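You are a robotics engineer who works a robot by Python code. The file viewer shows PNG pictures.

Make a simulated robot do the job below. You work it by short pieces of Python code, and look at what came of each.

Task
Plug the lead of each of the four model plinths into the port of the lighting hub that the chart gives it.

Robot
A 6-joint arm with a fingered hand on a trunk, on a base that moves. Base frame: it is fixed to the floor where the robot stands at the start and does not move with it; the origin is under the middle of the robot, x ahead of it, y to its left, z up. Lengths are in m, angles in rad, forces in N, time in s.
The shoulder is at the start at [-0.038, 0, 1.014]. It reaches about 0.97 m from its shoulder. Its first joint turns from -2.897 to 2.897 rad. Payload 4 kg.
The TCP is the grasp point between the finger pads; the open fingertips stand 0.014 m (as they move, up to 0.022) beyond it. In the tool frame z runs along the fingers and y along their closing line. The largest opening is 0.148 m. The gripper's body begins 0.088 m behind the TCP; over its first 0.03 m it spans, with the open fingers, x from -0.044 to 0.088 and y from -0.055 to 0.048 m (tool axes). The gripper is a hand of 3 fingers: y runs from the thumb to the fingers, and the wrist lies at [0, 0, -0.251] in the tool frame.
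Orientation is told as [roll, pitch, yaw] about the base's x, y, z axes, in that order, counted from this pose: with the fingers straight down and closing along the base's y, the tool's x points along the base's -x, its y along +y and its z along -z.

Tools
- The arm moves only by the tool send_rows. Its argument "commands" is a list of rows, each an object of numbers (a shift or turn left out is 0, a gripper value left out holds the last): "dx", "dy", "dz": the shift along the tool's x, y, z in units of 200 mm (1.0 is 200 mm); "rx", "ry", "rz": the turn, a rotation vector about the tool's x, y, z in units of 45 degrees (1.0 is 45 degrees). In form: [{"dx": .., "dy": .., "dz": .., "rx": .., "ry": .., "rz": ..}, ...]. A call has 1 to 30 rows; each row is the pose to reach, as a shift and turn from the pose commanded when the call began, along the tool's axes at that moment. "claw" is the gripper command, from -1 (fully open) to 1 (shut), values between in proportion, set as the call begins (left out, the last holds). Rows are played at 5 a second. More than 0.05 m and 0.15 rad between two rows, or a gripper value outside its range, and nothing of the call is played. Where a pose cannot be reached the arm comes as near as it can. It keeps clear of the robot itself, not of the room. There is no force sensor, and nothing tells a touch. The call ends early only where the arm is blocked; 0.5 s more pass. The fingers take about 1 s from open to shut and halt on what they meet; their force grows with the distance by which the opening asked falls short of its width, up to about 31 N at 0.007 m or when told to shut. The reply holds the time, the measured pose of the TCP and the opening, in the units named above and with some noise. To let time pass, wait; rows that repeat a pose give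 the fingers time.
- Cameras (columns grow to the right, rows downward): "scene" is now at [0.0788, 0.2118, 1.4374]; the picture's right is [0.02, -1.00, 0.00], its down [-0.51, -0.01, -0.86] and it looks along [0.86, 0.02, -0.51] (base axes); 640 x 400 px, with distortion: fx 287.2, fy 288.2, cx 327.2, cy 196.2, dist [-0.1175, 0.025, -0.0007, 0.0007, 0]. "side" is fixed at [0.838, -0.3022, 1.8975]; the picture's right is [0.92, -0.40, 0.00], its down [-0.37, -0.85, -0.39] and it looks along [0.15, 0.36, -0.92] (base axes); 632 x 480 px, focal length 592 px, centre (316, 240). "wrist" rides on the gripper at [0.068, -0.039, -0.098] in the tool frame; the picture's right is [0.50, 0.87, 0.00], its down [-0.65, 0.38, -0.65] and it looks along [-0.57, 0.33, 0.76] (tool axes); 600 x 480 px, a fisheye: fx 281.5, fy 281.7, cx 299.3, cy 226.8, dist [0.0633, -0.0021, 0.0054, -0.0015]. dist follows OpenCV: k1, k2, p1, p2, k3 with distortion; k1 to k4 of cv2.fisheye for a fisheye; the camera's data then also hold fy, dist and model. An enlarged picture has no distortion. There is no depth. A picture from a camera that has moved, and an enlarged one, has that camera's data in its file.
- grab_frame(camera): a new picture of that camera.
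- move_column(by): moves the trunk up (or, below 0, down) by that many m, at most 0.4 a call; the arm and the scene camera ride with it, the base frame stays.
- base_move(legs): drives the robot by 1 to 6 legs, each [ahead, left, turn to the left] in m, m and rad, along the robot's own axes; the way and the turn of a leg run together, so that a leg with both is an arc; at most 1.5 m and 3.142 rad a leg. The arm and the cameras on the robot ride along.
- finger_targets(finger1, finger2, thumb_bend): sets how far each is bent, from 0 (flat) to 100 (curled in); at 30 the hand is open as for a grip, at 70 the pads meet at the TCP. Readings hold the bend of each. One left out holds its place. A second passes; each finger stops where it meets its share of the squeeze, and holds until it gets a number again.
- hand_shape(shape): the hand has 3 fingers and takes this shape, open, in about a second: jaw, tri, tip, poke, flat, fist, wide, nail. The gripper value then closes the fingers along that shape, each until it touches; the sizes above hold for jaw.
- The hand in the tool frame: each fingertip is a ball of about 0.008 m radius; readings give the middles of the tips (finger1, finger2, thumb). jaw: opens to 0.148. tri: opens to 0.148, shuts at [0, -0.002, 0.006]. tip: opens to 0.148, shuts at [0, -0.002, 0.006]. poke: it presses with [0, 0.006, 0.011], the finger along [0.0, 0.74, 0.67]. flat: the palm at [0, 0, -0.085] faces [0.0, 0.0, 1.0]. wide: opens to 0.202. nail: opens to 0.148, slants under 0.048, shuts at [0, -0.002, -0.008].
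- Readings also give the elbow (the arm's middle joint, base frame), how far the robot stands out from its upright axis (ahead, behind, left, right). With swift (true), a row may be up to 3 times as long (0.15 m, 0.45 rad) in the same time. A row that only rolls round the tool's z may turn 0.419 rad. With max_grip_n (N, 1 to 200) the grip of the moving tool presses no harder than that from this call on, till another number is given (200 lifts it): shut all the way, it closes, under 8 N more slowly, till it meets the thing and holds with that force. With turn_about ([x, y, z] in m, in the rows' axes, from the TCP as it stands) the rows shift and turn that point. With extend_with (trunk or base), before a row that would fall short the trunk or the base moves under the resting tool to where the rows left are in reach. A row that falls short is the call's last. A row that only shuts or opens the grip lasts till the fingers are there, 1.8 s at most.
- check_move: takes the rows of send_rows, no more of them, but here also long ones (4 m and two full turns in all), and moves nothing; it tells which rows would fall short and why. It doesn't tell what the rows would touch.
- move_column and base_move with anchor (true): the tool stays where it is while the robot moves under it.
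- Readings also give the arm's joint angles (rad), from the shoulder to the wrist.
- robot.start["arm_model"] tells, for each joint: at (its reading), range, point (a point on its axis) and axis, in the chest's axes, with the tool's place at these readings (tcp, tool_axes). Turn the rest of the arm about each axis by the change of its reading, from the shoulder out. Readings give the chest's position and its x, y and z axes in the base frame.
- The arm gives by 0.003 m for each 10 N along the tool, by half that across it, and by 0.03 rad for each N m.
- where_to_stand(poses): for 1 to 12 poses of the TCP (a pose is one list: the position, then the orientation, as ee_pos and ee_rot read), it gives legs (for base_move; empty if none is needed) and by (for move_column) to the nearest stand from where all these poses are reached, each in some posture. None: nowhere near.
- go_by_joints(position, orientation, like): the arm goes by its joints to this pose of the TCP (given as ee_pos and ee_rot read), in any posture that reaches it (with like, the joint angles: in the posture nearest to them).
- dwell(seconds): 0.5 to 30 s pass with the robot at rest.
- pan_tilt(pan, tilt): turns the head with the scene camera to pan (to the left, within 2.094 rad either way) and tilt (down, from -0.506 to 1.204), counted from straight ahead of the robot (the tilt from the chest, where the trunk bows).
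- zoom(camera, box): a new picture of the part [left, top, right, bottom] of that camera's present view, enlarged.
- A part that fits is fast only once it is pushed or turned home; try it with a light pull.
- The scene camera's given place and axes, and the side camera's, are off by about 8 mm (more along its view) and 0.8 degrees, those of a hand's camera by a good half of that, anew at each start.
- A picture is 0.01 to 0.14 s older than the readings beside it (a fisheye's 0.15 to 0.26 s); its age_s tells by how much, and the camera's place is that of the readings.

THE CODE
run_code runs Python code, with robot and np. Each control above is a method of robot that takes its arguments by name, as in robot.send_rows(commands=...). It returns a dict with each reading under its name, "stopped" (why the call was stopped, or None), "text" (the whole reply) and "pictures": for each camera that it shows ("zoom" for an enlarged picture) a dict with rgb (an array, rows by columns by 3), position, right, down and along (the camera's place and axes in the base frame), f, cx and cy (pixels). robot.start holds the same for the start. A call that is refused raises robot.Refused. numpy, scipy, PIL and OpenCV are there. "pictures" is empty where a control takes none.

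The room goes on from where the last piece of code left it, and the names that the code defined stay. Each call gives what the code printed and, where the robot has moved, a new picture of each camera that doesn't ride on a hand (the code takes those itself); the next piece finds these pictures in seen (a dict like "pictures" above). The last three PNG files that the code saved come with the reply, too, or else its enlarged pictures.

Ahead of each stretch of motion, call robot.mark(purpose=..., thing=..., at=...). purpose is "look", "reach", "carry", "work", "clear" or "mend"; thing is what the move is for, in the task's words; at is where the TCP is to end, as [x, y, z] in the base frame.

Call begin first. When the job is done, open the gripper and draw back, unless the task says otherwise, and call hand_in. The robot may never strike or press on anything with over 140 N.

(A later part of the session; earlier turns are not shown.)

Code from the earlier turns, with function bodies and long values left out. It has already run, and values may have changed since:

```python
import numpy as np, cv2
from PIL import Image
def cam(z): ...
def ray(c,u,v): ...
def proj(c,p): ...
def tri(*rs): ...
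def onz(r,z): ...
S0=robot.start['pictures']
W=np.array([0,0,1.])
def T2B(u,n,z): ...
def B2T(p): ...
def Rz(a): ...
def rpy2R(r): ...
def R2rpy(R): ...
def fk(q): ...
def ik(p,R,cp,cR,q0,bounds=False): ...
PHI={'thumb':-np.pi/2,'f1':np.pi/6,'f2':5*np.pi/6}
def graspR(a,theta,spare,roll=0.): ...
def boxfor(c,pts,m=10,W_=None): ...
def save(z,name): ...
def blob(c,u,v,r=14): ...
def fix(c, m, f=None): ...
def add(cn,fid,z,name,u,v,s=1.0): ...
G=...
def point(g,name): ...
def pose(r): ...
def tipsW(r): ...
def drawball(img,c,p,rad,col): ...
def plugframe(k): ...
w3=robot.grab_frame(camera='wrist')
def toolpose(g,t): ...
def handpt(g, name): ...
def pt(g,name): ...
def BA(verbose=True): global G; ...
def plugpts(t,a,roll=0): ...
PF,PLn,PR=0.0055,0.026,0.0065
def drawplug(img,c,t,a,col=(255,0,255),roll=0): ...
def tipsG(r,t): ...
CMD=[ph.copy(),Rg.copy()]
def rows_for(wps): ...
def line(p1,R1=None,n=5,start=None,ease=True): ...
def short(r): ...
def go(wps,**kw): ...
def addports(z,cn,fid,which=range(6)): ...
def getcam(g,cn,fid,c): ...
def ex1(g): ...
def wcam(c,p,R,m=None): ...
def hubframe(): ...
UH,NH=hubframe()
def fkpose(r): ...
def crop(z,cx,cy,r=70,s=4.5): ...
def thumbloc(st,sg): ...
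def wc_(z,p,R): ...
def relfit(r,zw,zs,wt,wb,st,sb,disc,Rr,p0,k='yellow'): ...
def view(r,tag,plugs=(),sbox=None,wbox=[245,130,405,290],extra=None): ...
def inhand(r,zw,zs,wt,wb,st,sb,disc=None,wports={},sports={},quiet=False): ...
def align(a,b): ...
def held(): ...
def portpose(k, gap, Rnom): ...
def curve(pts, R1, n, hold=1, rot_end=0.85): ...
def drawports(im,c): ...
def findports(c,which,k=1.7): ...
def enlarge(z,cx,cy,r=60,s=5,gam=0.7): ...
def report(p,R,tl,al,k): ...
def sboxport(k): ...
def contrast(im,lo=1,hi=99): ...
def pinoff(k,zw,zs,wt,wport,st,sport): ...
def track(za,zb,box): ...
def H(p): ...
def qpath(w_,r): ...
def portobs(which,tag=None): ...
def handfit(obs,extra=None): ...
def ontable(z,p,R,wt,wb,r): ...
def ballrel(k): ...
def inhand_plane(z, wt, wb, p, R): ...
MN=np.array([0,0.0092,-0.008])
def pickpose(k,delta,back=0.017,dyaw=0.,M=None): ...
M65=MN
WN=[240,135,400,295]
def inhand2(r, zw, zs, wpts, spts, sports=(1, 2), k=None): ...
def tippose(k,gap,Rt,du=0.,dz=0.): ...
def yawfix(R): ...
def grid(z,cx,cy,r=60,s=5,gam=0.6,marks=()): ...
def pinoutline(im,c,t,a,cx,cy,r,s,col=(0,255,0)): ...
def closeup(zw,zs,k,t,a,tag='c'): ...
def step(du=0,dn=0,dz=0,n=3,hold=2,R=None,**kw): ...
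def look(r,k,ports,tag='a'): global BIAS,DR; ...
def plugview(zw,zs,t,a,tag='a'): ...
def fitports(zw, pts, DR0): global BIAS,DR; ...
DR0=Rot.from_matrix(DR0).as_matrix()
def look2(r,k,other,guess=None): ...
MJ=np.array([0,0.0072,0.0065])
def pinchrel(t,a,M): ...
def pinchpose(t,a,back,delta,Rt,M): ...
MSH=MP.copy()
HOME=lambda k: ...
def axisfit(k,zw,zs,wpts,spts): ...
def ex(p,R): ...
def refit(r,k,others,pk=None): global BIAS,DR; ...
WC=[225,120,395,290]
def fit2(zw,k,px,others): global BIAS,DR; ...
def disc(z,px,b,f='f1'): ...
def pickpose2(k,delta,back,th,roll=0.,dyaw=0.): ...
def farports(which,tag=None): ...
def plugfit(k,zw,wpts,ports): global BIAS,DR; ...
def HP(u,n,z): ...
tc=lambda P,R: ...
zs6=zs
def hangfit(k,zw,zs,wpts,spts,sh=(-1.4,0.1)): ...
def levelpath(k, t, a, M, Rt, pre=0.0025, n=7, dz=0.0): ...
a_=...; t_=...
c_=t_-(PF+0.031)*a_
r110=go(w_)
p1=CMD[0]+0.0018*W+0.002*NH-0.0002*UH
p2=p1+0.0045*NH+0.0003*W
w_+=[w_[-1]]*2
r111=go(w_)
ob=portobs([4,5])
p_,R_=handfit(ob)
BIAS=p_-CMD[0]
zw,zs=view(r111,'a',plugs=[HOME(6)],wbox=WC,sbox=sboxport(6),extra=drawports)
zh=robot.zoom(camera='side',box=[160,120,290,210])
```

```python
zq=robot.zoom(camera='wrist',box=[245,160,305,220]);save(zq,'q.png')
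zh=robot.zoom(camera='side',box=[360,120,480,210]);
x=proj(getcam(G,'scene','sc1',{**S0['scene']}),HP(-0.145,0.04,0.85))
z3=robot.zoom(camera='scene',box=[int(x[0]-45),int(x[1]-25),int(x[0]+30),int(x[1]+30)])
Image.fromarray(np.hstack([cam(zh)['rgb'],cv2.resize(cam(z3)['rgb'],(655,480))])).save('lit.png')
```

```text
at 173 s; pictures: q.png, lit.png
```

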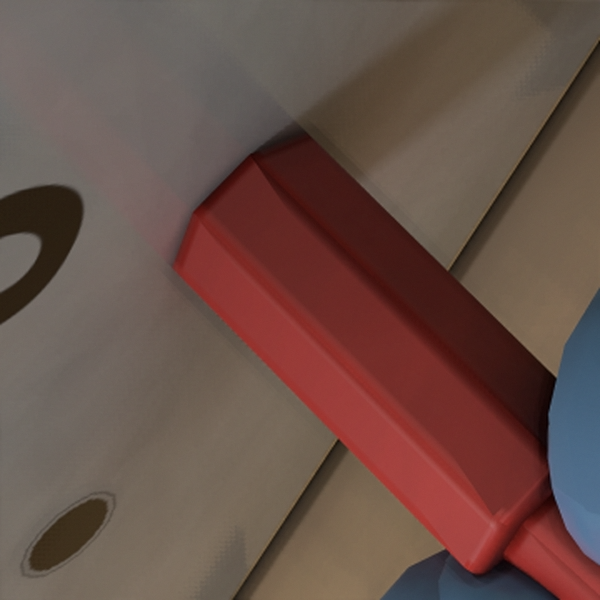

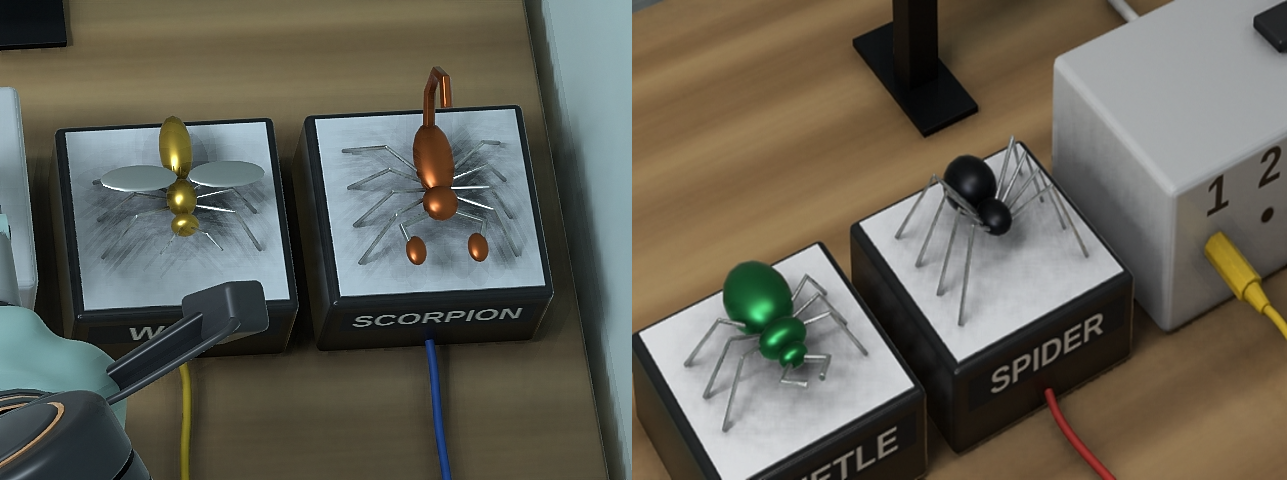

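```python
x=proj(getcam(G,'scene','sc1',{**S0['scene']}),HP(0.145,0.04,0.85))
z3=robot.zoom(camera='scene',box=[int(x[0]-25),int(x[1]-22),int(x[0]+35),int(x[1]+18)])
zh=robot.zoom(camera='side',box=[360,120,480,210])
Image.fromarray(np.hstack([cam(zh)['rgb'],cv2.resize(cam(z3)['rgb'],(720,480))])).save('lit.png')
zy=robot.zoom(camera='side',box=[262,170,312,210]);zy2=robot.zoom(camera='scene',box=sboxport(1))
c2=getcam(G,'scene','sc1',cam(zy2));im=c2['rgb'].copy();drawplug(im,c2,*HOME(1))
Image.fromarray(np.hstack([cam(zy)['rgb'],cv2.resize(im,(770,480))])).save('y.png')
w=robot.grab_frame(camera='wrist');save(w,'wr.png')
```

```text
at 173 s; pictures: lit.png, y.png, wr.png
```

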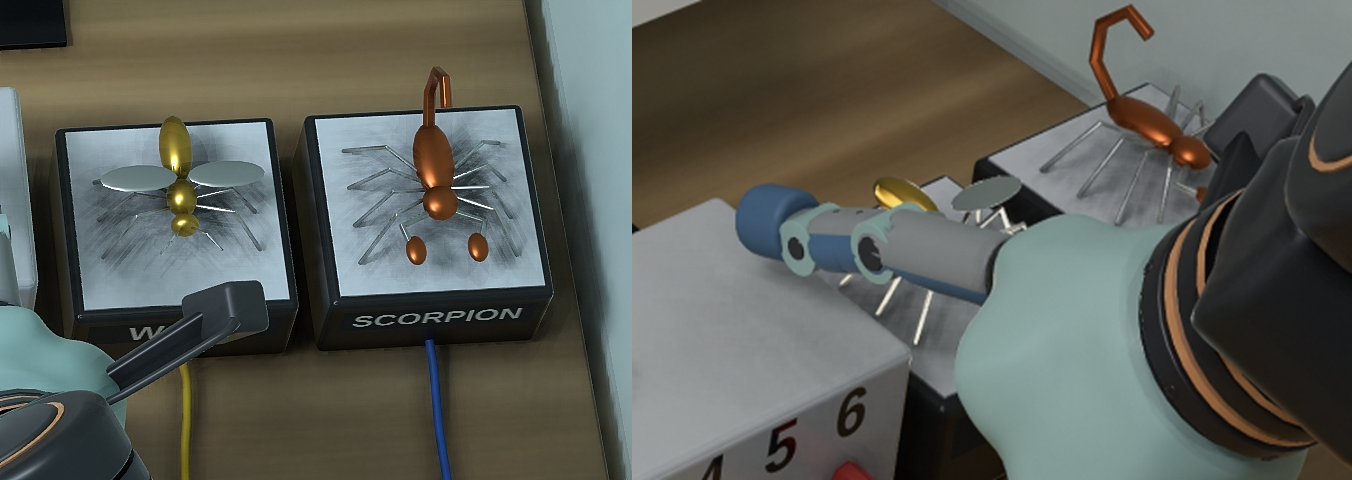

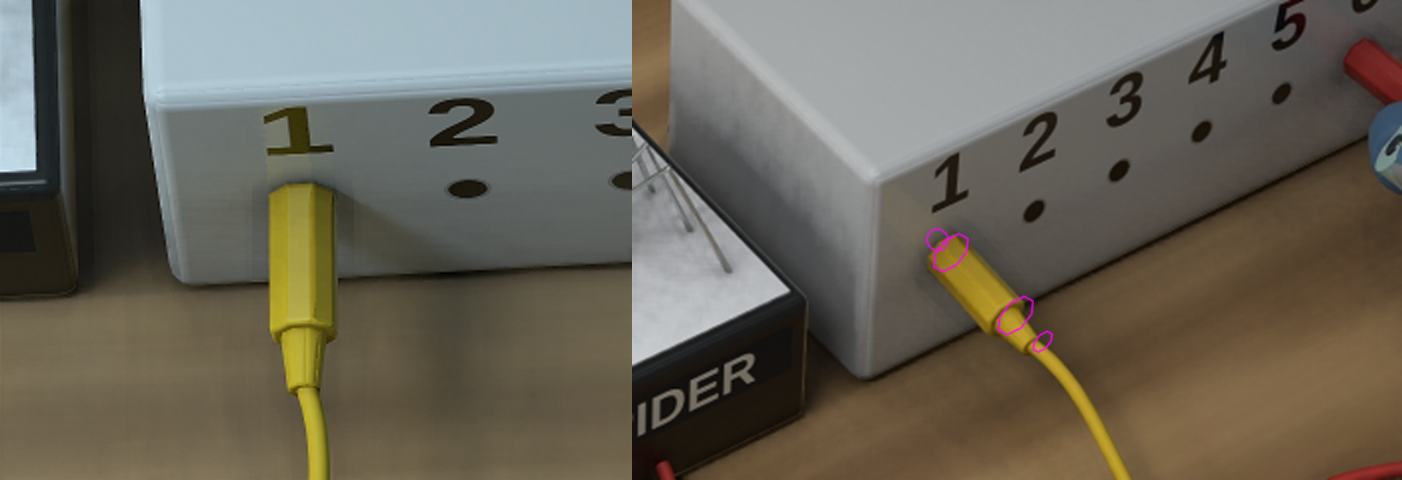

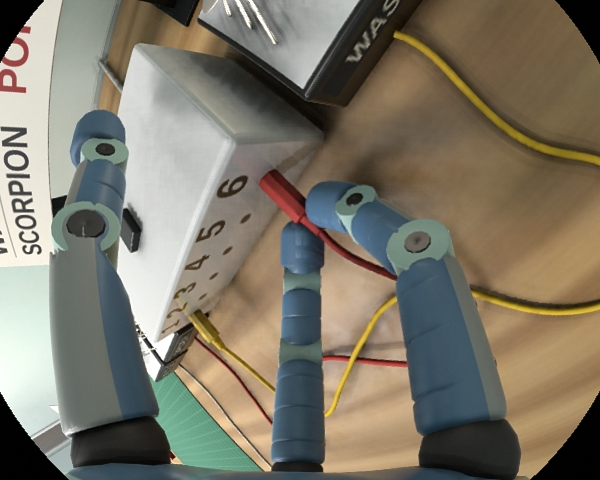

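```python
names=[]
for n,v in list(globals().items()):
    if isinstance(v,dict) and 'pictures' in v and isinstance(v['pictures'],dict) and v['pictures']:
        for cn,c in v['pictures'].items():
            names.append((n,cn,c['rgb'].shape,round(float(c['f'])),np.round(c['position'],2).tolist()))
Pw=HP(0.145,0.04,0.85);ims=[]
for n,cn,sh,f_,pos in names:
    c=globals()[n]['pictures'][cn]
    try:
        x=proj(c,Pw)
    except Exception: continue
    if (Pw-c['position'])@c['along']>0 and 20<x[0]<sh[1]-20 and 20<x[1]<sh[0]-20:
        r_=int(max(12,0.05*f_/np.linalg.norm(Pw-c['position'])))
        im=cv2.resize(cv2.getRectSubPix(c['rgb'],(2*r_,2*r_),(float(x[0]),float(x[1]))),(200,200),interpolation=cv2.INTER_CUBIC).copy()
        cv2.putText(im,n+':'+cn,(2,12),0,0.45,(255,255,0),1);ims.append(im)
print(len(ims));ims=ims[:48]
while len(ims)%8: ims.append(np.zeros((200,200,3),np.uint8))
Image.fromarray(np.vstack([np.hstack(ims[i:i+8]) for i in range(0,len(ims),8)])).save('o.png')
```

```text
10
at 173 s; pictures: o.png
```

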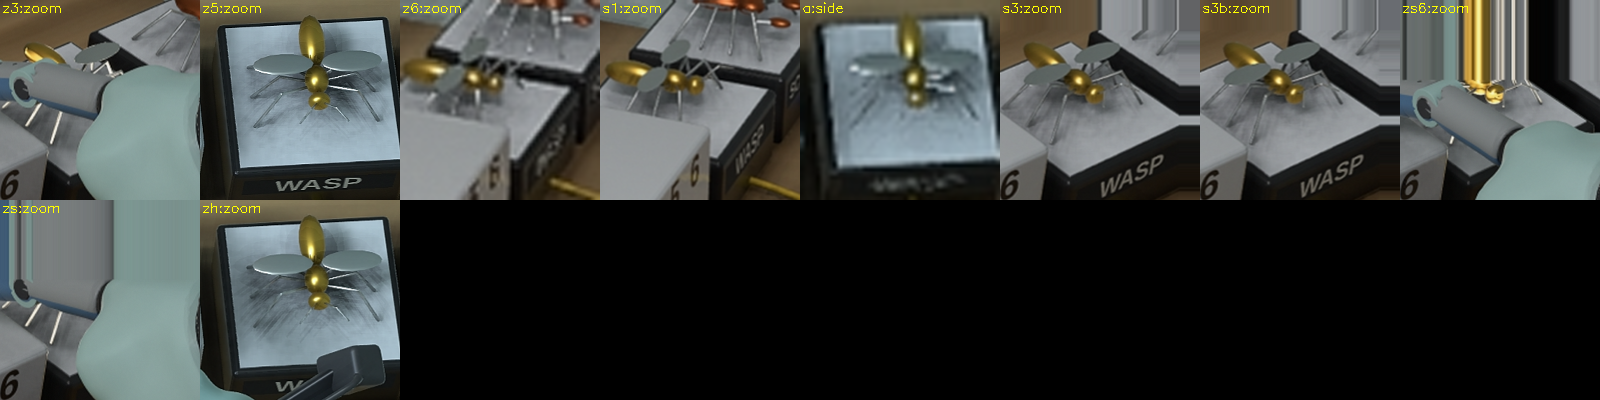

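```python
A=robot.start['pictures']['side']['rgb'].astype(float);B=np.mean([cam(robot.grab_frame(camera='side'))['rgb'].astype(float) for _ in range(3)],0)
sl=(slice(120,210),slice(165,475))
D=np.clip(128+4*(B[sl]-A[sl]),0,255)
Image.fromarray(np.vstack([A[sl],B[sl],D]).astype(np.uint8)).resize((1240,1080),Image.BICUBIC).save('o.png')
for nm,(x,y) in dict(beetle=(183,183),spider=(232,180),wasp=(380,172),scorp=(428,170),hub=(290,150)).items(): print(nm,A[y-2:y+3,x-2:x+3].mean((0,1)).round(),B[y-2:y+3,x-2:x+3].mean((0,1)).round())
```

```text
beetle [200. 224. 237.] [200. 224. 237.]
spider [186. 208. 221.] [186. 209. 222.]
wasp [136. 155. 166.] [107. 124. 131.]
scorp [138. 158. 170.] [138. 158. 169.]
hub [160. 181. 190.] [160. 181. 191.]
at 173 s; pictures: o.png
```

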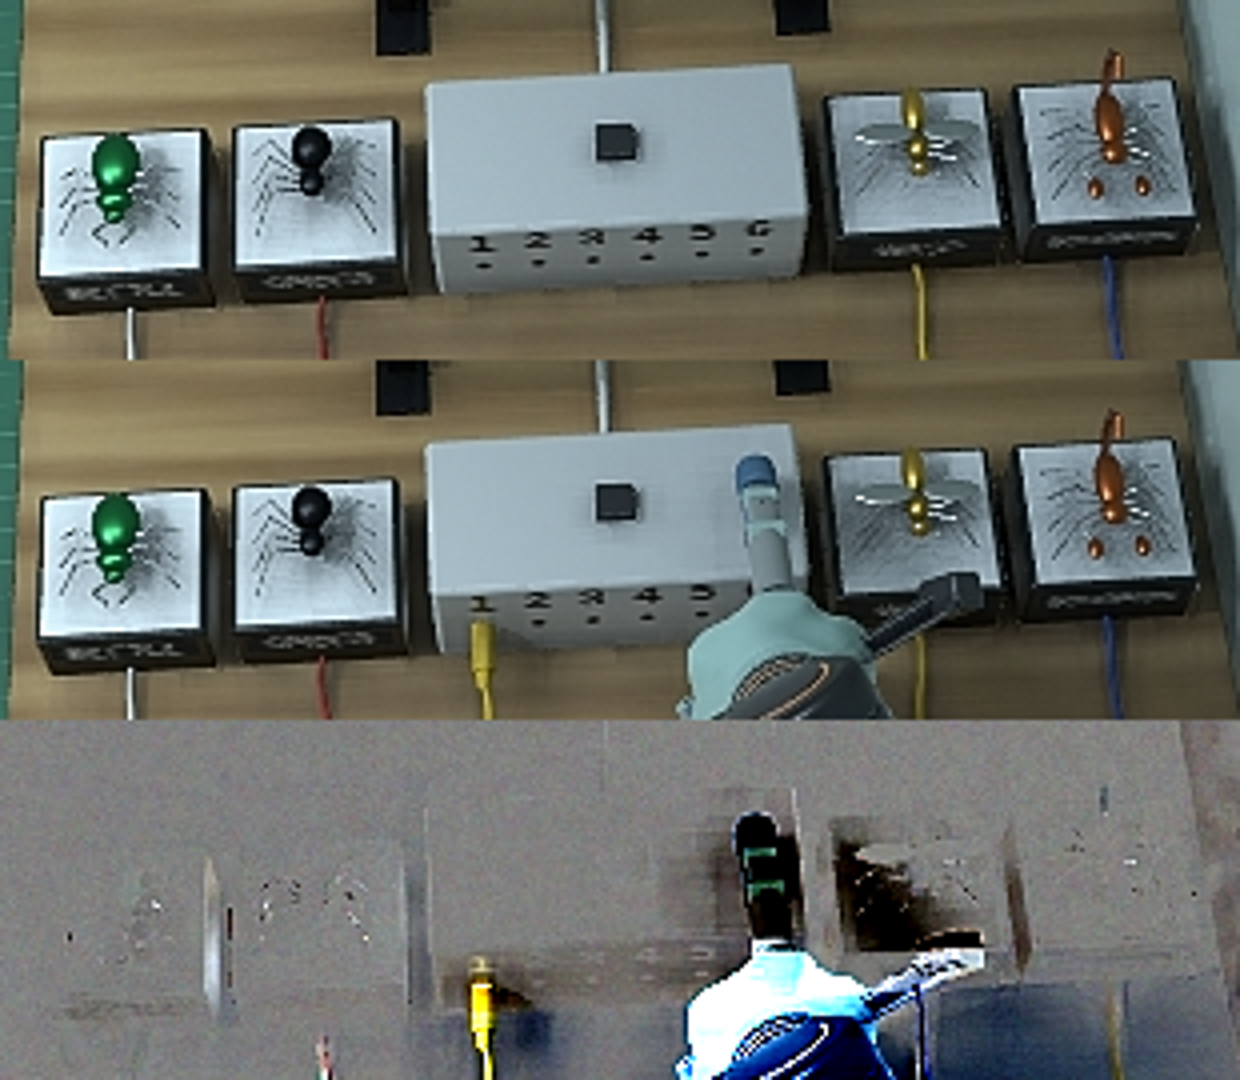

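```python
robot.mark(purpose='work',thing='plug of the Spider lead (red), light pull to check',at=[float(x) for x in CMD[0]-0.012*NH-0.003*W])
r112=step(0,-0.012,-0.003,n=4,hold=2)
DR=DR0.copy();ob=portobs([4,5]);p_,R_=handfit(ob);BIAS=p_-CMD[0];DR=R_@CMD[1].T
zw,zs=view(r112,'a',plugs=[HOME(6)],wbox=WC,sbox=sboxport(6),extra=drawports)
for t in r112['fingertips'][:2]: pinchrel(*HOME(6),np.array(t))
print('bias',BIAS@np.c_[UH,NH,W],'hub',track(zs6,zs,(20,220,150,330)))
```

```text
t 174.4 stop None ee-cmd [-0.0009  0.0017 -0.0007] rot [-0.0009  0.0009  0.0008] bend [69.0, 70.0, 30.0] tips [[0.0101, 0.0017, 0.0077], [-0.0083, 0.002, 0.0064]] q [0.115, 0.941, 0.0, 0.848, 0.691, 0.735, 2.002]
hand shift (u,n,z) [-0.0012  0.0057 -0.0001] +- [0.0006 0.0008 0.0008] rot [-0.0002 -0.0008  0.0002] res [ 0.5 -0.2 -0.5  0.1]
pinch: right 0.0087 fwd -0.0308 up -0.0011
pinch: right -0.0097 fwd -0.0319 up -0.0003
bias [-0.      0.0023 -0.0016] hub [0.9443 0.0073]
at 174 s; pictures: scene, side, a_w.png, a_s.png
```

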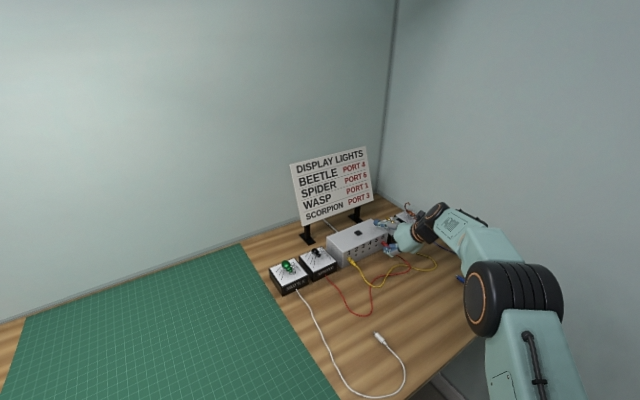

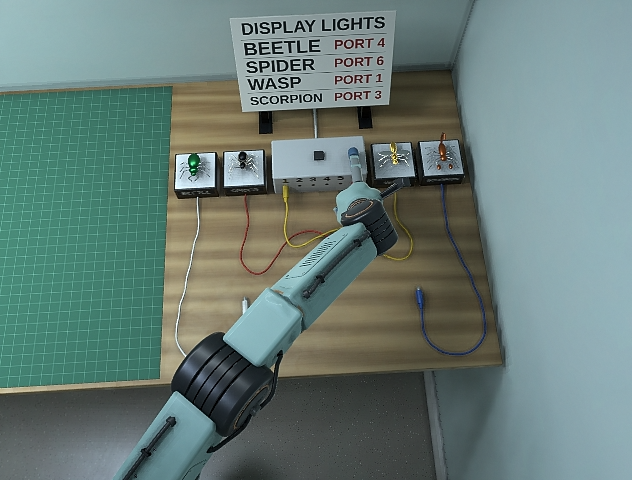

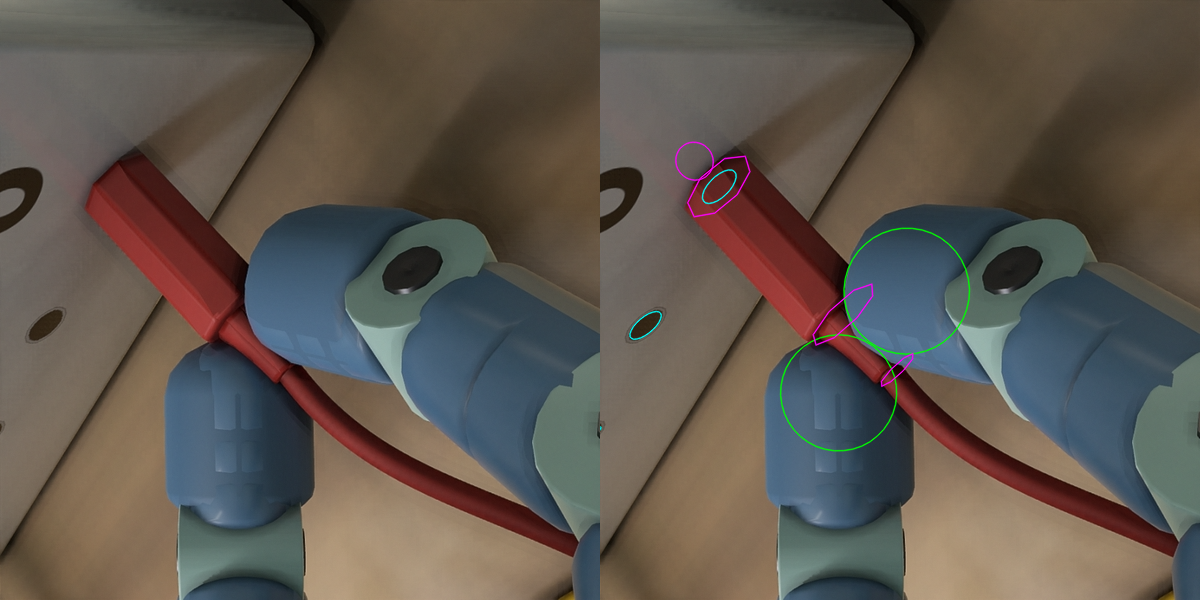

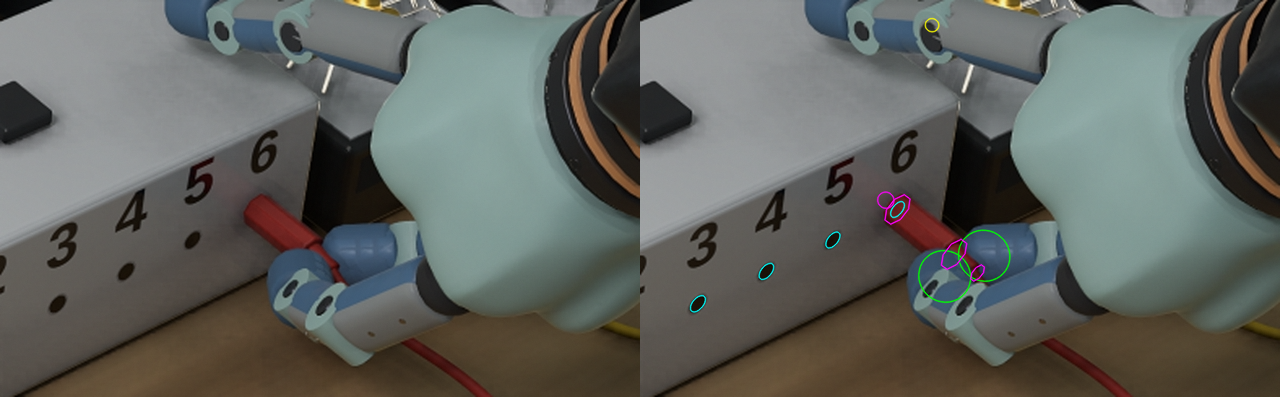

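```python
def disc_full(px,b,f='f1'):
    c=wcam(cam(w3),np.zeros(3),np.eye(3));o,d=ray(c,*px);ph=PHI[f];er=np.array([np.cos(ph),np.sin(ph),0]);en=np.array([-np.sin(ph),np.cos(ph),0])
    s=np.sign((o@en));lam=(s*b-o@en)/(d@en);P=o+lam*d;return np.round([P@er,P[2]],4)
print('nail MJ',disc_full((466,225),0.0095),'DJ',disc_full((372,194),0.0087),'| jaw69 MJ',disc_full((416,242),0.0095),'DJ',disc_full((356,199),0.0087))
POST={'nail':[(0.0138,-0.0088),(0.0351,-0.0124),tuple(disc_full((466,225),0.0095)),(0.034,-0.093)],
      'j69':[(0.0103,0.0065),(0.028,-0.006),(0.045,-0.037),(0.034,-0.093)],
      'j64':[(0.019,0.006),(0.036,-0.008),(0.0498,-0.0398),(0.034,-0.093)],
      'j30':[(0.082,0.0055),(0.0746,-0.0159),(0.0675,-0.0482),(0.034,-0.093)]}
RAD=[0.008,0.009,0.0105,0.012]
def fpts(f,post,n=8):
    ph=PHI[f];P=np.array([[r*np.cos(ph),r*np.sin(ph),z] for r,z in POST[post]]);o=[];rr=[]
    for i in range(3):
        for s in np.linspace(0,1,n): o.append(P[i]*(1-s)+P[i+1]*s);rr.append(RAD[i]*(1-s)+RAD[i+1]*s)
    return np.array(o),np.array(rr)
BH=np.c_[UH,NH,W]
def clear(p,R,post,nb,post2=None):
    res={}
    F=[fpts('f1',post),fpts('f2',post2 or post)];X=(np.vstack([F[0][0],F[1][0]])@R.T+p-HP(0,0,0))@BH;rr=np.r_[F[0][1],F[1][1]]
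    res['bench']=(X[:,2]-rr).min()-0.7997
    ns=np.linspace(0,-0.0365,40);rs=np.where(ns>-0.026,0.0053,0.0033-(-0.026-ns)*0.09)
    for k in nb:
        A=np.c_[np.full(40,(k-3.5)*0.028),ns,np.full(40,0.8328)];rs2=rs.copy()
        d=np.linalg.norm(X[:,None]-A[None],axis=2)-rr[:,None]-np.where((ns<-0.0215)&(ns>-0.026),0.0033+(ns+0.026)*0.45,rs2)[None];res[f'nb{k}']=d.min()
    T,tr=fpts('thumb','j30');X=(T@R.T+p-HP(0,0,0))@BH
    bx=lambda lo,hi:(np.linalg.norm(np.maximum(0,np.maximum(np.array(lo)-X,X-np.array(hi))),axis=1)-tr).min()
    res['top']=bx([-0.094,0,0.7],[0.094,0.088,0.8695]);res['button']=bx([-0.0105,0.034,0.8],[0.0105,0.056,0.8765])
    return res
def stage(k,pitch,yaw,roll,rel,back,delta,M,depth=0.0006):
    a=np.cos(np.radians(pitch))*(np.cos(np.radians(yaw))*NH-np.sin(np.radians(yaw))*UH)+np.sin(np.radians(pitch))*W
    t=point(G,f'p{k}')+(depth-0.0025)*a;R=graspR(a,np.radians(rel),'thumb',np.radians(roll))
    up=R@np.array([0,-np.sin(np.radians(rel)),-np.cos(np.radians(rel))])
    return t-(PF+back)*a+delta*up-R@M,R
MNC=np.array([0,0.0055,-0.0088])
for pitch in (0,6,12,17):
  for yaw in (0,6,12):
    best=None
    for roll in range(0,45,3):
      for rel in np.arange(20,52,1.0):
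        c=clear(*stage(4,pitch,yaw,roll,rel,0.0205,0.003,MNC),'nail',(3,))
        if c['top']>0.002 and c['button']>0.004 and c['bench']>0.001 and (best is None or c['nb3']>best[0]): best=(c['nb3'],roll,rel,{k:round(v*1000,1) for k,v in c.items()})
    print(pitch,yaw,best[1:])
```

```text
nail MJ [ 0.0546 -0.0414] DJ [ 0.0342 -0.0124] | jaw69 MJ [ 0.0411 -0.0402] DJ [ 0.0284 -0.0113]
0 0 (36, np.float64(48.0), {'bench': np.float64(1.8), 'nb3': np.float64(3.4), 'top': np.float64(2.6), 'button': np.float64(30.1)})
0 6 (36, np.float64(48.0), {'bench': np.float64(1.8), 'nb3': np.float64(5.3), 'top': np.float64(2.6), 'button': np.float64(25.6)})
0 12 (36, np.float64(48.0), {'bench': np.float64(1.8), 'nb3': np.float64(7.9), 'top': np.float64(2.6), 'button': np.float64(20.8)})
6 0 (30, np.float64(41.0), {'bench': np.float64(3.0), 'nb3': np.float64(-1.8), 'top': np.float64(3.0), 'button': np.float64(20.6)})
6 6 (30, np.float64(41.0), {'bench': np.float64(3.0), 'nb3': np.float64(1.0), 'top': np.float64(3.0), 'button': np.float64(16.1)})
6 12 (30, np.float64(41.0), {'bench': np.float64(3.0), 'nb3': np.float64(4.6), 'top': np.float64(3.0), 'button': np.float64(11.4)})
12 0 (0, np.float64(51.0), {'bench': np.float64(12.1), 'nb3': np.float64(-1.1), 'top': np.float64(23.9), 'button': np.float64(18.9)})
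12 6 (0, np.float64(51.0), {'bench': np.float64(12.1), 'nb3': np.float64(0.5), 'top': np.float64(23.9), 'button': np.float64(18.7)})
12 12 (27, np.float64(35.0), {'bench': np.float64(1.5), 'nb3': np.float64(3.3), 'top': np.float64(2.3), 'button': np.float64(5.4)})
17 0 (0, np.float64(51.0), {'bench': np.float64(9.0), 'nb3': np.float64(1.4), 'top': np.float64(25.8), 'button': np.float64(23.2)})
17 6 (0, np.float64(51.0), {'bench': np.float64(9.0), 'nb3': np.float64(3.1), 'top': np.float64(25.8), 'button': np.float64(23.0)})
17 12 (0, np.float64(51.0), {'bench': np.float64(9.0), 'nb3': np.float64(5.1), 'top': np.float64(25.8), 'button': np.float64(23.2)})
at 174 s; pictures: none, as the robot has not moved
```

```python
import inspect
zs_=robot.grab_frame(camera='side');zc_=robot.grab_frame(camera='scene')
Image.fromarray(cam(zs_)['rgb']).resize((1264,960),Image.LANCZOS).save('side.png');Image.fromarray(cam(zc_)['rgb']).resize((1280,800),Image.LANCZOS).save('scene.png')
print(G.keys())
```

```text
dict_keys(['hub', 'pz', 'white', 'red', 'yellow', 'blue', 'side', 'scene', 'wrist', 'Fsc0', 'Fsc1', 'td', 'tm', 'd60', 'm60', 'Tw1', 'Tw2', 'Tw3', 'd63', 'm63', 'fs', 'Tw4'])
at 174 s; pictures: side.png, scene.png
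```

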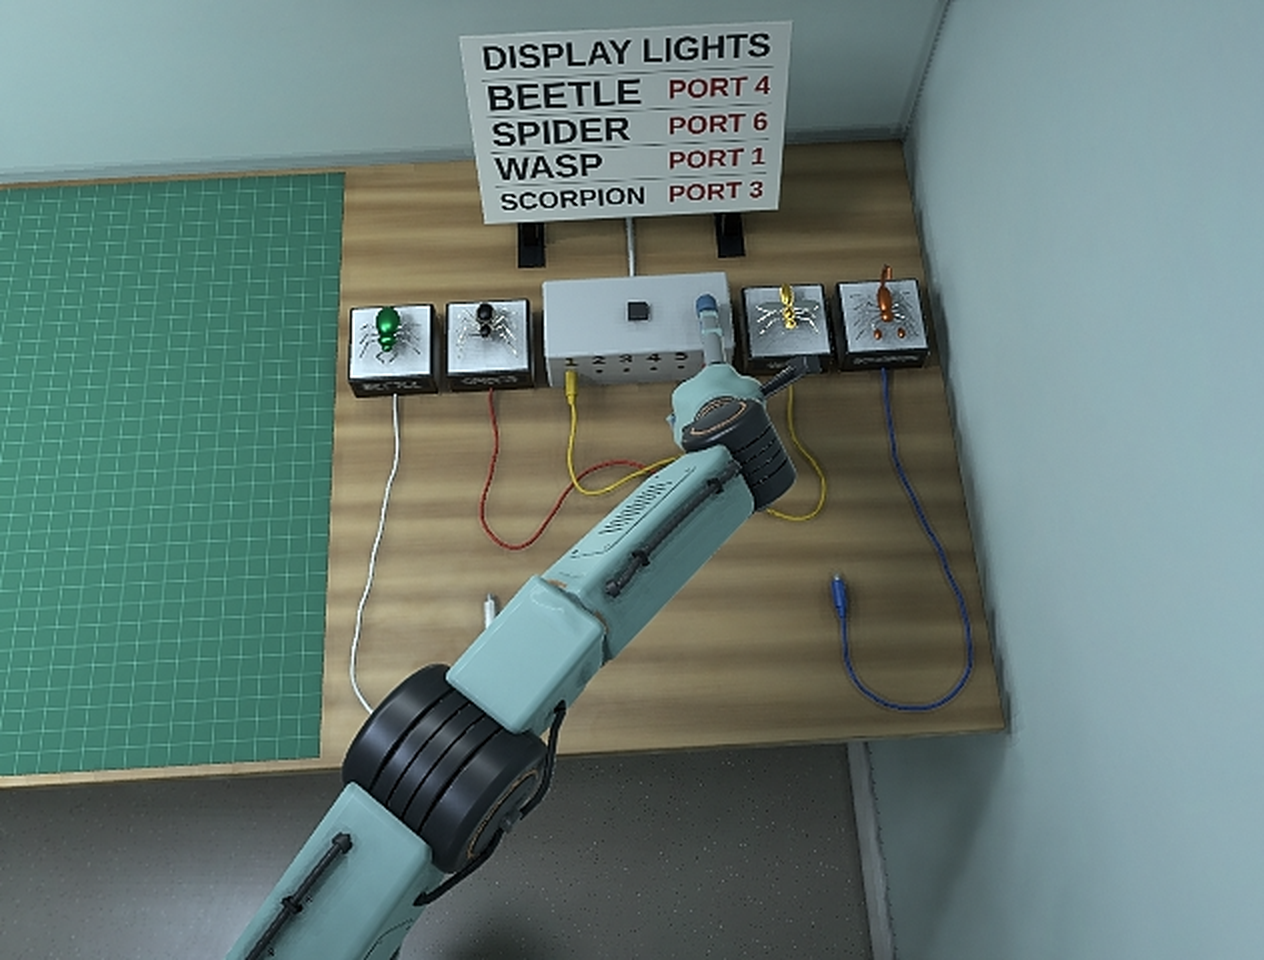

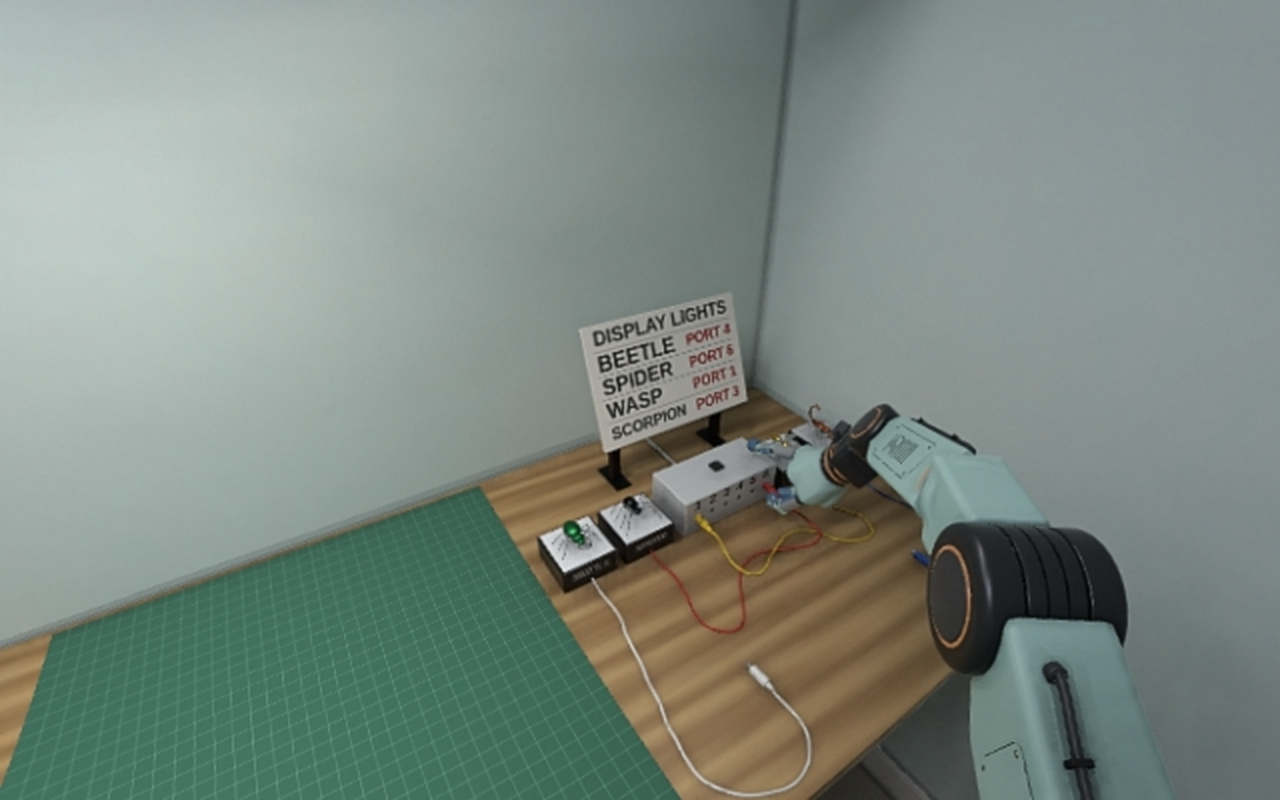

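```python
print(RAD,PHI,MN,MSH,MJ,M65)
DRs,BIASs=DR.copy(),BIAS.copy()
pk,Rk=pickpose2('blue',0.004,0.021,33,0)
print('pk',H(pk),'cmd',H(CMD[0]))
a1=CMD[0]-0.008*NH+0.010*W; a2=CMD[0]-0.055*NH+0.028*W
hov=pk+0.035*W
w=curve([a1,a2,HP(0.15,-0.19,0.872),hov],Rk,16)
qpath(w,r112)
for roll in (0,-5,-10,-15):
  for pitch,rel in ((15,29),(15,32),(18,29),(18,32)):
    p,R=stage(3,pitch,0,roll,rel,0.019,0.0027,MNC);print(roll,pitch,rel,{k:round(v*1000,1) for k,v in clear(p,R,'nail',[1]).items()})
```

```text
[0.008, 0.009, 0.0105, 0.012] {'thumb': -1.5707963267948966, 'f1': 0.5235987755982988, 'f2': 2.6179938779914944} [ 0.      0.0092 -0.008 ] [0.     0.0055 0.006 ] [0.     0.0072 0.0065] [ 0.      0.0092 -0.008 ]
pk [ 0.1796 -0.2405  0.8089] cmd [ 0.0686 -0.0366  0.8404]
[0.12 0.92 0.88 0.69 0.73 2.  ] 0.0 pinch [ 0.0686 -0.0493  0.8434] thumb [0.0685 0.0302 0.8902]
[0.13 0.9  0.91 0.7  0.73 1.99] 0.0 pinch [ 0.0686 -0.0555  0.85  ] thumb [0.0685 0.0242 0.8963]
[0.14 0.86 0.96 0.71 0.73 1.97] 0.0 pinch [ 0.0687 -0.0667  0.8567] thumb [0.0684 0.0133 0.9025]
[0.15 0.81 1.03 0.72 0.72 1.93] 0.0 pinch [ 0.0687 -0.0828  0.8634] thumb [ 0.0683 -0.0025  0.9086]
[0.17 0.77 1.11 0.74 0.72 1.89] 0.0 pinch [ 0.0687 -0.1009  0.8675] thumb [ 0.0682 -0.0201  0.912 ]
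[0.19 0.74 1.15 0.76 0.72 1.85] 0.0 pinch [ 0.0727 -0.1181  0.8688] thumb [ 0.0721 -0.037   0.9124]
[0.22 0.73 1.16 0.76 0.74 1.83] 0.0 pinch [ 0.0845 -0.1355  0.8698] thumb [ 0.0838 -0.0538  0.9127]
[0.26 0.74 1.14 0.75 0.78 1.81] 0.0 pinch [ 0.1018 -0.1527  0.8707] thumb [ 0.1009 -0.0705  0.9126]
[0.3  0.76 1.11 0.74 0.82 1.8 ] 0.0 pinch [ 0.1211 -0.1695  0.8713] thumb [ 0.12   -0.0869  0.9124]
[0.33 0.77 1.07 0.72 0.86 1.79] 0.0 pinch [ 0.1386 -0.1859  0.8717] thumb [ 0.1374 -0.1029  0.9119]
[0.36 0.78 1.06 0.72 0.89 1.78] 0.0 pinch [ 0.1515 -0.2018  0.8718] thumb [ 0.1501 -0.1184  0.9112]
[0.39 0.79 1.05 0.72 0.91 1.76] 0.0 pinch [ 0.1608 -0.2164  0.8677] thumb [ 0.1594 -0.1327  0.9062]
[0.41 0.8  1.06 0.73 0.91 1.72] 0.0 pinch [ 0.1684 -0.2291  0.86  ] thumb [ 0.1669 -0.1452  0.8984]
[0.43 0.81 1.07 0.74 0.91 1.69] 0.0 pinch [ 0.174  -0.2393  0.8524] thumb [ 0.1725 -0.1554  0.8908]
[0.44 0.81 1.08 0.75 0.9  1.67] 0.0 pinch [ 0.1779 -0.2465  0.8468] thumb [ 0.1764 -0.1627  0.8852]
[0.45 0.82 1.08 0.75 0.9  1.66] 0.0 pinch [ 0.1798 -0.2503  0.8439] thumb [ 0.1783 -0.1665  0.8823]
[0.45 0.82 1.08 0.75 0.9  1.66] 0.0 pinch [ 0.1798 -0.2503  0.8439] thumb [ 0.1783 -0.1665  0.8823]
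0 15 29 {'bench': np.float64(14.1), 'nb1': np.float64(10.6), 'top': np.float64(1.6), 'button': np.float64(-3.7)}
0 15 32 {'bench': np.float64(13.5), 'nb1': np.float64(10.8), 'top': np.float64(5.3), 'button': np.float64(-0.8)}
0 18 29 {'bench': np.float64(12.2), 'nb1': np.float64(11.0), 'top': np.float64(4.0), 'button': np.float64(-2.0)}
0 18 32 {'bench': np.float64(11.6), 'nb1': np.float64(11.4), 'top': np.float64(7.5), 'button': np.float64(1.2)}
-5 15 29 {'bench': np.float64(11.5), 'nb1': np.float64(10.1), 'top': np.float64(1.5), 'button': np.float64(-1.2)}
-5 15 32 {'bench': np.float64(11.0), 'nb1': np.float64(10.6), 'top': np.float64(5.2), 'button': np.float64(1.1)}
-5 18 29 {'bench': np.float64(9.6), 'nb1': np.float64(10.6), 'top': np.float64(3.8), 'button': np.float64(-0.1)}
-5 18 32 {'bench': np.float64(9.1), 'nb1': np.float64(11.3), 'top': np.float64(7.4), 'button': np.float64(2.7)}
-10 15 29 {'bench': np.float64(9.0), 'nb1': np.float64(10.2), 'top': np.float64(1.1), 'button': np.float64(1.4)}
-10 15 32 {'bench': np.float64(8.4), 'nb1': np.float64(11.0), 'top': np.float64(4.8), 'button': np.float64(3.4)}
-10 18 29 {'bench': np.float64(7.1), 'nb1': np.float64(11.0), 'top': np.float64(3.5), 'button': np.float64(2.2)}
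-10 18 32 {'bench': np.float64(6.6), 'nb1': np.float64(11.9), 'top': np.float64(7.0), 'button': np.float64(4.7)}
-15 15 29 {'bench': np.float64(6.5), 'nb1': np.float64(11.0), 'top': np.float64(0.5), 'button': np.float64(4.0)}
-15 15 32 {'bench': np.float64(5.9), 'nb1': np.float64(12.1), 'top': np.float64(4.1), 'button': np.float64(6.0)}
-15 18 29 {'bench': np.float64(4.7), 'nb1': np.float64(12.0), 'top': np.float64(2.9), 'button': np.float64(4.5)}
-15 18 32 {'bench': np.float64(4.1), 'nb1': np.float64(13.1), 'top': np.float64(6.3), 'button': np.float64(7.0)}
at 174 s; pictures: none, as the robot has not moved
```

```python
print({k:G[k] for k in ('td','tm','d60','m60','d63','m63')})
for th in (25,33,40,45,50):
    p,R=pickpose2('blue',0.003,0.021,th,0);p=p+BIAS;R=DR@R
    print(th,{k:round(v*1000,1) for k,v in clear(p,R,'nail',[]).items()})
import re
rs=[k for k in globals() if re.fullmatch(r'r\d+',k)]
for k in sorted(rs,key=lambda s:int(s[1:])):
    r=globals()[k]
    if isinstance(r,dict) and 'bend' in r and int(k[1:])>=80: print(k,r['t'],r['shape'],r['bend'],r['fingertips'],r['width'])
```

```text
{'td': array([ 0.0746, -0.0159,  0.0088]), 'tm': array([ 0.0675, -0.0482,  0.0095]), 'd60': array([ 0.0424, -0.0097,  0.0088]), 'm60': array([ 0.0537, -0.0423,  0.0101]), 'd63': array([ 0.0373, -0.0085,  0.0084]), 'm63': array([ 0.0503, -0.0395,  0.0083])}
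25 {'bench': np.float64(-0.3), 'top': np.float64(174.6), 'button': np.float64(250.0)}
33 {'bench': np.float64(-1.6), 'top': np.float64(178.6), 'button': np.float64(253.5)}
40 {'bench': np.float64(-2.8), 'top': np.float64(183.4), 'button': np.float64(257.6)}
45 {'bench': np.float64(-3.6), 'top': np.float64(187.5), 'button': np.float64(261.2)}
50 {'bench': np.float64(-4.3), 'top': np.float64(192.1), 'button': np.float64(265.2)}
r80 125.6 fingers [65.0, 65.0, 30.0] [[0.0147, 0.0088, 0.0062], [-0.016, 0.0081, 0.0061], [0.0, -0.087, 0.0051]] 0.0815
r81 126.5 fingers [65.0, 65.0, 30.0] [[0.0147, 0.0088, 0.0062], [-0.0149, 0.0084, 0.006], [0.0, -0.087, 0.0051]] 0.0815
r82 127.2 fingers [65.0, 65.0, 30.0] [[0.0147, 0.0088, 0.0062], [-0.0149, 0.0084, 0.006], [0.0, -0.087, 0.0051]] 0.0815
r83 128.5 fingers [69.0, 68.0, 30.0] [[0.009, 0.0039, 0.0076], [-0.0084, 0.0034, 0.0083], [0.0, -0.087, 0.0051]] 0.0758
r84 129.9 fingers [68.0, 69.0, 30.0] [[0.0113, 0.0045, 0.0064], [-0.0079, 0.0054, 0.007], [0.0, -0.087, 0.0051]] 0.0764
r85 131.0 fingers [69.0, 68.0, 30.0] [[0.0094, 0.0047, 0.0066], [-0.0093, 0.0061, 0.0069], [0.0, -0.087, 0.0051]] 0.0761
r86 132.1 fingers [69.0, 67.0, 30.0] [[0.0073, 0.0032, 0.0071], [-0.0114, 0.0049, 0.0065], [0.0, -0.087, 0.0051]] 0.0752
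r87 133.0 fingers [71.0, 68.0, 30.0] [[0.0052, 0.0012, 0.0055], [-0.0104, 0.004, 0.0069], [0.0, -0.087, 0.0051]] 0.073
r88 134.0 fingers [63.0, 63.0, 30.0] [[0.0171, 0.0095, 0.0059], [-0.0182, 0.0106, 0.0072], [0.0, -0.087, 0.0051]] 0.083
r89 135.4 fingers [63.0, 63.0, 30.0] [[0.0182, 0.0111, 0.0061], [-0.0171, 0.0098, 0.0068], [-0.0012, -0.0865, 0.0041]] 0.0838
r90 138.1 nail [79.0, 79.0, 35.0] [[0.0061, -0.003, -0.0168], [-0.0061, -0.0028, -0.0176], [-0.0001, -0.0402, 0.0083]] 0.0741
r91 142.4 nail [59.0, 59.0, 44.0] [[0.0292, 0.0176, -0.0067], [-0.0286, 0.0176, -0.0063], [0.0001, -0.0564, 0.0061]] 0.0748
r92 143.4 nail [30.0, 30.0, 32.0] [[0.0715, 0.0412, 0.0048], [-0.0709, 0.0404, 0.0061], [-0.0004, -0.081, 0.0064]] 0.1423
r93 147.5 nail [70.0, 70.0, 57.0] [[0.0157, 0.0094, -0.0085], [-0.0165, 0.0083, -0.0083], [-0.0002, -0.0189, -0.0078]] 0.0212
r94 148.6 nail [70.0, 70.0, 57.0] [[0.0157, 0.0094, -0.0085], [-0.0165, 0.0083, -0.0083], [-0.0002, -0.0189, -0.0078]] 0.0212
r95 149.3 nail [70.0, 70.0, 57.0] [[0.0157, 0.0094, -0.0085], [-0.0165, 0.0083, -0.0083], [-0.0002, -0.0189, -0.0078]] 0.0212
r96 151.4 nail [72.0, 72.0, 61.0] [[0.0124, 0.0041, -0.0096], [-0.0129, 0.005, -0.0095], [-0.0001, -0.0112, -0.0106]] 0.0107
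r97 152.3 nail [72.0, 72.0, 62.0] [[0.0111, 0.0053, -0.0083], [-0.0129, 0.005, -0.0095], [0.0, -0.0091, -0.0102]] 0.0105
r98 156.4 nail [72.0, 72.0, 62.0] [[0.0111, 0.0053, -0.0083], [-0.0124, 0.0063, -0.0078], [0.0, -0.0091, -0.0102]] 0.0104
r99 157.4 fingers [73.0, 73.0, 57.0] [[0.0123, 0.0053, -0.0092], [-0.0127, 0.0057, -0.0085], [0.0003, -0.023, -0.0033]] 0.016
r100 158.9 fingers [73.0, 73.0, 31.0] [[0.0112, 0.0042, -0.0086], [-0.0127, 0.0057, -0.0085], [0.0001, -0.0666, 0.007]] 0.0591
r101 161.0 fingers [73.0, 73.0, 32.0] [[0.0112, 0.0042, -0.0086], [-0.0127, 0.0057, -0.0085], [-0.0007, -0.0771, 0.0063]] 0.0685
r102 161.9 fingers [73.0, 73.0, 32.0] [[0.0112, 0.0042, -0.0086], [-0.0127, 0.0057, -0.0085], [-0.0007, -0.0771, 0.0063]] 0.0685
r103 162.7 fingers [73.0, 73.0, 31.0] [[0.0112, 0.0042, -0.0086], [-0.0127, 0.0057, -0.0085], [-0.0001, -0.0768, 0.0069]] 0.0686
r104 163.7 fingers [73.0, 73.0, 31.0] [[0.0114, 0.0054, -0.0097], [-0.0127, 0.0057, -0.0085], [0.0002, -0.0761, 0.0071]] 0.0681
r105 164.2 fingers [73.0, 73.0, 31.0] [[0.0114, 0.0054, -0.0097], [-0.0127, 0.0057, -0.0085], [0.0002, -0.0761, 0.0071]] 0.0681
r106 165.5 fingers [66.0, 66.0, 31.0] [[0.0159, 0.0102, 0.001], [-0.0166, 0.0104, 0.0011], [-0.0009, -0.0854, 0.0043]] 0.0816
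r107 167.2 fingers [61.0, 61.0, 30.0] [[0.0219, 0.0117, 0.0056], [-0.0214, 0.013, 0.0056], [-0.0002, -0.0861, 0.0054]] 0.0855
r108 168.5 fingers [69.0, 68.0, 30.0] [[0.0092, 0.0047, 0.006], [-0.0088, 0.0044, 0.007], [-0.0002, -0.0861, 0.0054]] 0.0758
r109 170.4 fingers [68.0, 69.0, 30.0] [[0.0098, 0.0032, 0.0073], [-0.0082, 0.0048, 0.007], [-0.0002, -0.0861, 0.0054]] 0.0759
r110 171.8 fingers [67.0, 68.0, 30.0] [[0.0082, 0.0075, 0.0068], [-0.008, 0.0072, 0.0068], [-0.0001, -0.0868, 0.0051]] 0.0797
r111 173.1 fingers [67.0, 68.0, 30.0] [[0.0089, 0.0082, 0.0063], [-0.0089, 0.0084, 0.0071], [-0.0001, -0.0868, 0.0051]] 0.0804
r112 174.4 fingers [69.0, 70.0, 30.0] [[0.0101, 0.0017, 0.0077], [-0.0083, 0.002, 0.0064], [-0.0001, -0.0868, 0.0051]] 0.0745
at 174 s; pictures: none, as the robot has not moved
```

```python
a1=CMD[0]-0.008*NH+0.010*W; a2=CMD[0]-0.055*NH+0.028*W
robot.mark(purpose='clear',thing='spider lead plug',at=[float(x) for x in a2])
r113=robot.finger_targets(finger1=63,finger2=63);short(r113)
DR=DR0.copy()
pk,Rk=pickpose2('blue',0.004,0.021,33,0)
hov=pk+0.041*W
w=curve([a1,a2,HP(0.15,-0.19,0.872),hov],Rk,16,hold=0)
r114=go(w[:5])
robot.mark(purpose='reach',thing='scorpion lead plug (blue)',at=[float(x) for x in pk])
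r115=go(w[5:])
r116=robot.hand_shape(shape='nail');short(r116)
```

```text
t 175.6 stop None ee-cmd [-0.0008  0.0002  0.0017] rot [-0.0009  0.0009  0.0008] bend [63.0, 63.0, 30.0] tips [[0.0179, 0.0102, 0.0056], [-0.0181, 0.0092, 0.0058]] q [0.117, 0.937, 0.0, 0.853, 0.693, 0.735, 2.002]
t 177.1 stop None ee-cmd [ 0.0004  0.0004 -0.0009] rot [ 0.0023 -0.0023 -0.0013] bend [63.0, 63.0, 31.0] tips [[0.0179, 0.0102, 0.0056], [-0.0181, 0.0092, 0.0058]] q [0.171, 0.77, 0.0, 1.105, 0.749, 0.716, 1.881]
t 179.7 stop None ee-cmd [-0.0002  0.0014 -0.0005] rot [ 0.0007  0.0031 -0.0039] bend [63.0, 63.0, 31.0] tips [[0.0179, 0.0102, 0.0056], [-0.0181, 0.0092, 0.0058]] q [0.443, 0.812, 0.0, 1.072, 0.747, 0.911, 1.679]
t 180.6 stop None ee-cmd [-0.0002  0.0011 -0.0005] rot [ 0.0007  0.0031 -0.0039] bend [31.0, 31.0, 31.0] tips [[0.0677, 0.0396, 0.0065], [-0.0693, 0.0404, 0.0075]] q [0.445, 0.812, 0.0, 1.072, 0.747, 0.913, 1.677]
at 181 s; pictures: scene, side
```

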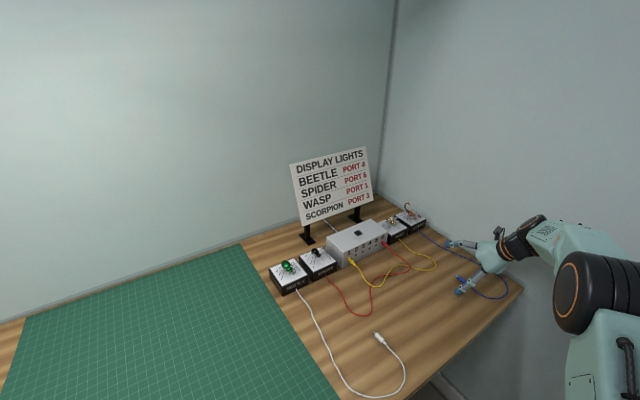

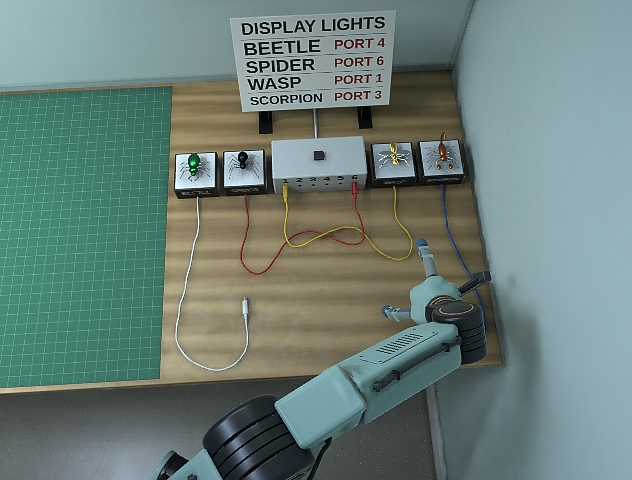

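```python
hv=pk+0.012*W
w=[tuple(CMD)]*2+line(hv,Rk,5)
r117=go(w+[w[-1]],claw=0.715,max_grip_n=200)
t_,a_=plugframe('blue')
zwh,zs=view(r117,'a',[(t_,a_)],wbox=WN)
print(WN,WC)
cw=wc_(zwh,CMD[0]+BIAS,DR@CMD[1])
for d in (-0.0013,0.0055,0.0315,0.042): print(d,proj(cw,t_-d*a_))
pinchrel(t_,a_,MN)
```

```text
t 184.5 stop None ee-cmd [0.0008 0.0007 0.001 ] rot [ 0.0007  0.0031 -0.0039] bend [70.0, 70.0, 57.0] tips [[0.0159, 0.0089, -0.0089], [-0.0162, 0.0089, -0.0085]] q [0.443, 0.853, 0.0, 1.079, 0.773, 0.876, 1.637]
[240, 135, 400, 295] [225, 120, 395, 290]
-0.0013 [179.5127 227.0398]
0.0055 [216.6986 260.8732]
0.0315 [364.1724 395.0512]
0.042 [426.2258 451.5101]
pinch: right -0.0000 fwd -0.0210 up 0.0160
at 185 s; pictures: scene, side, a_w.png, a_s.png
```

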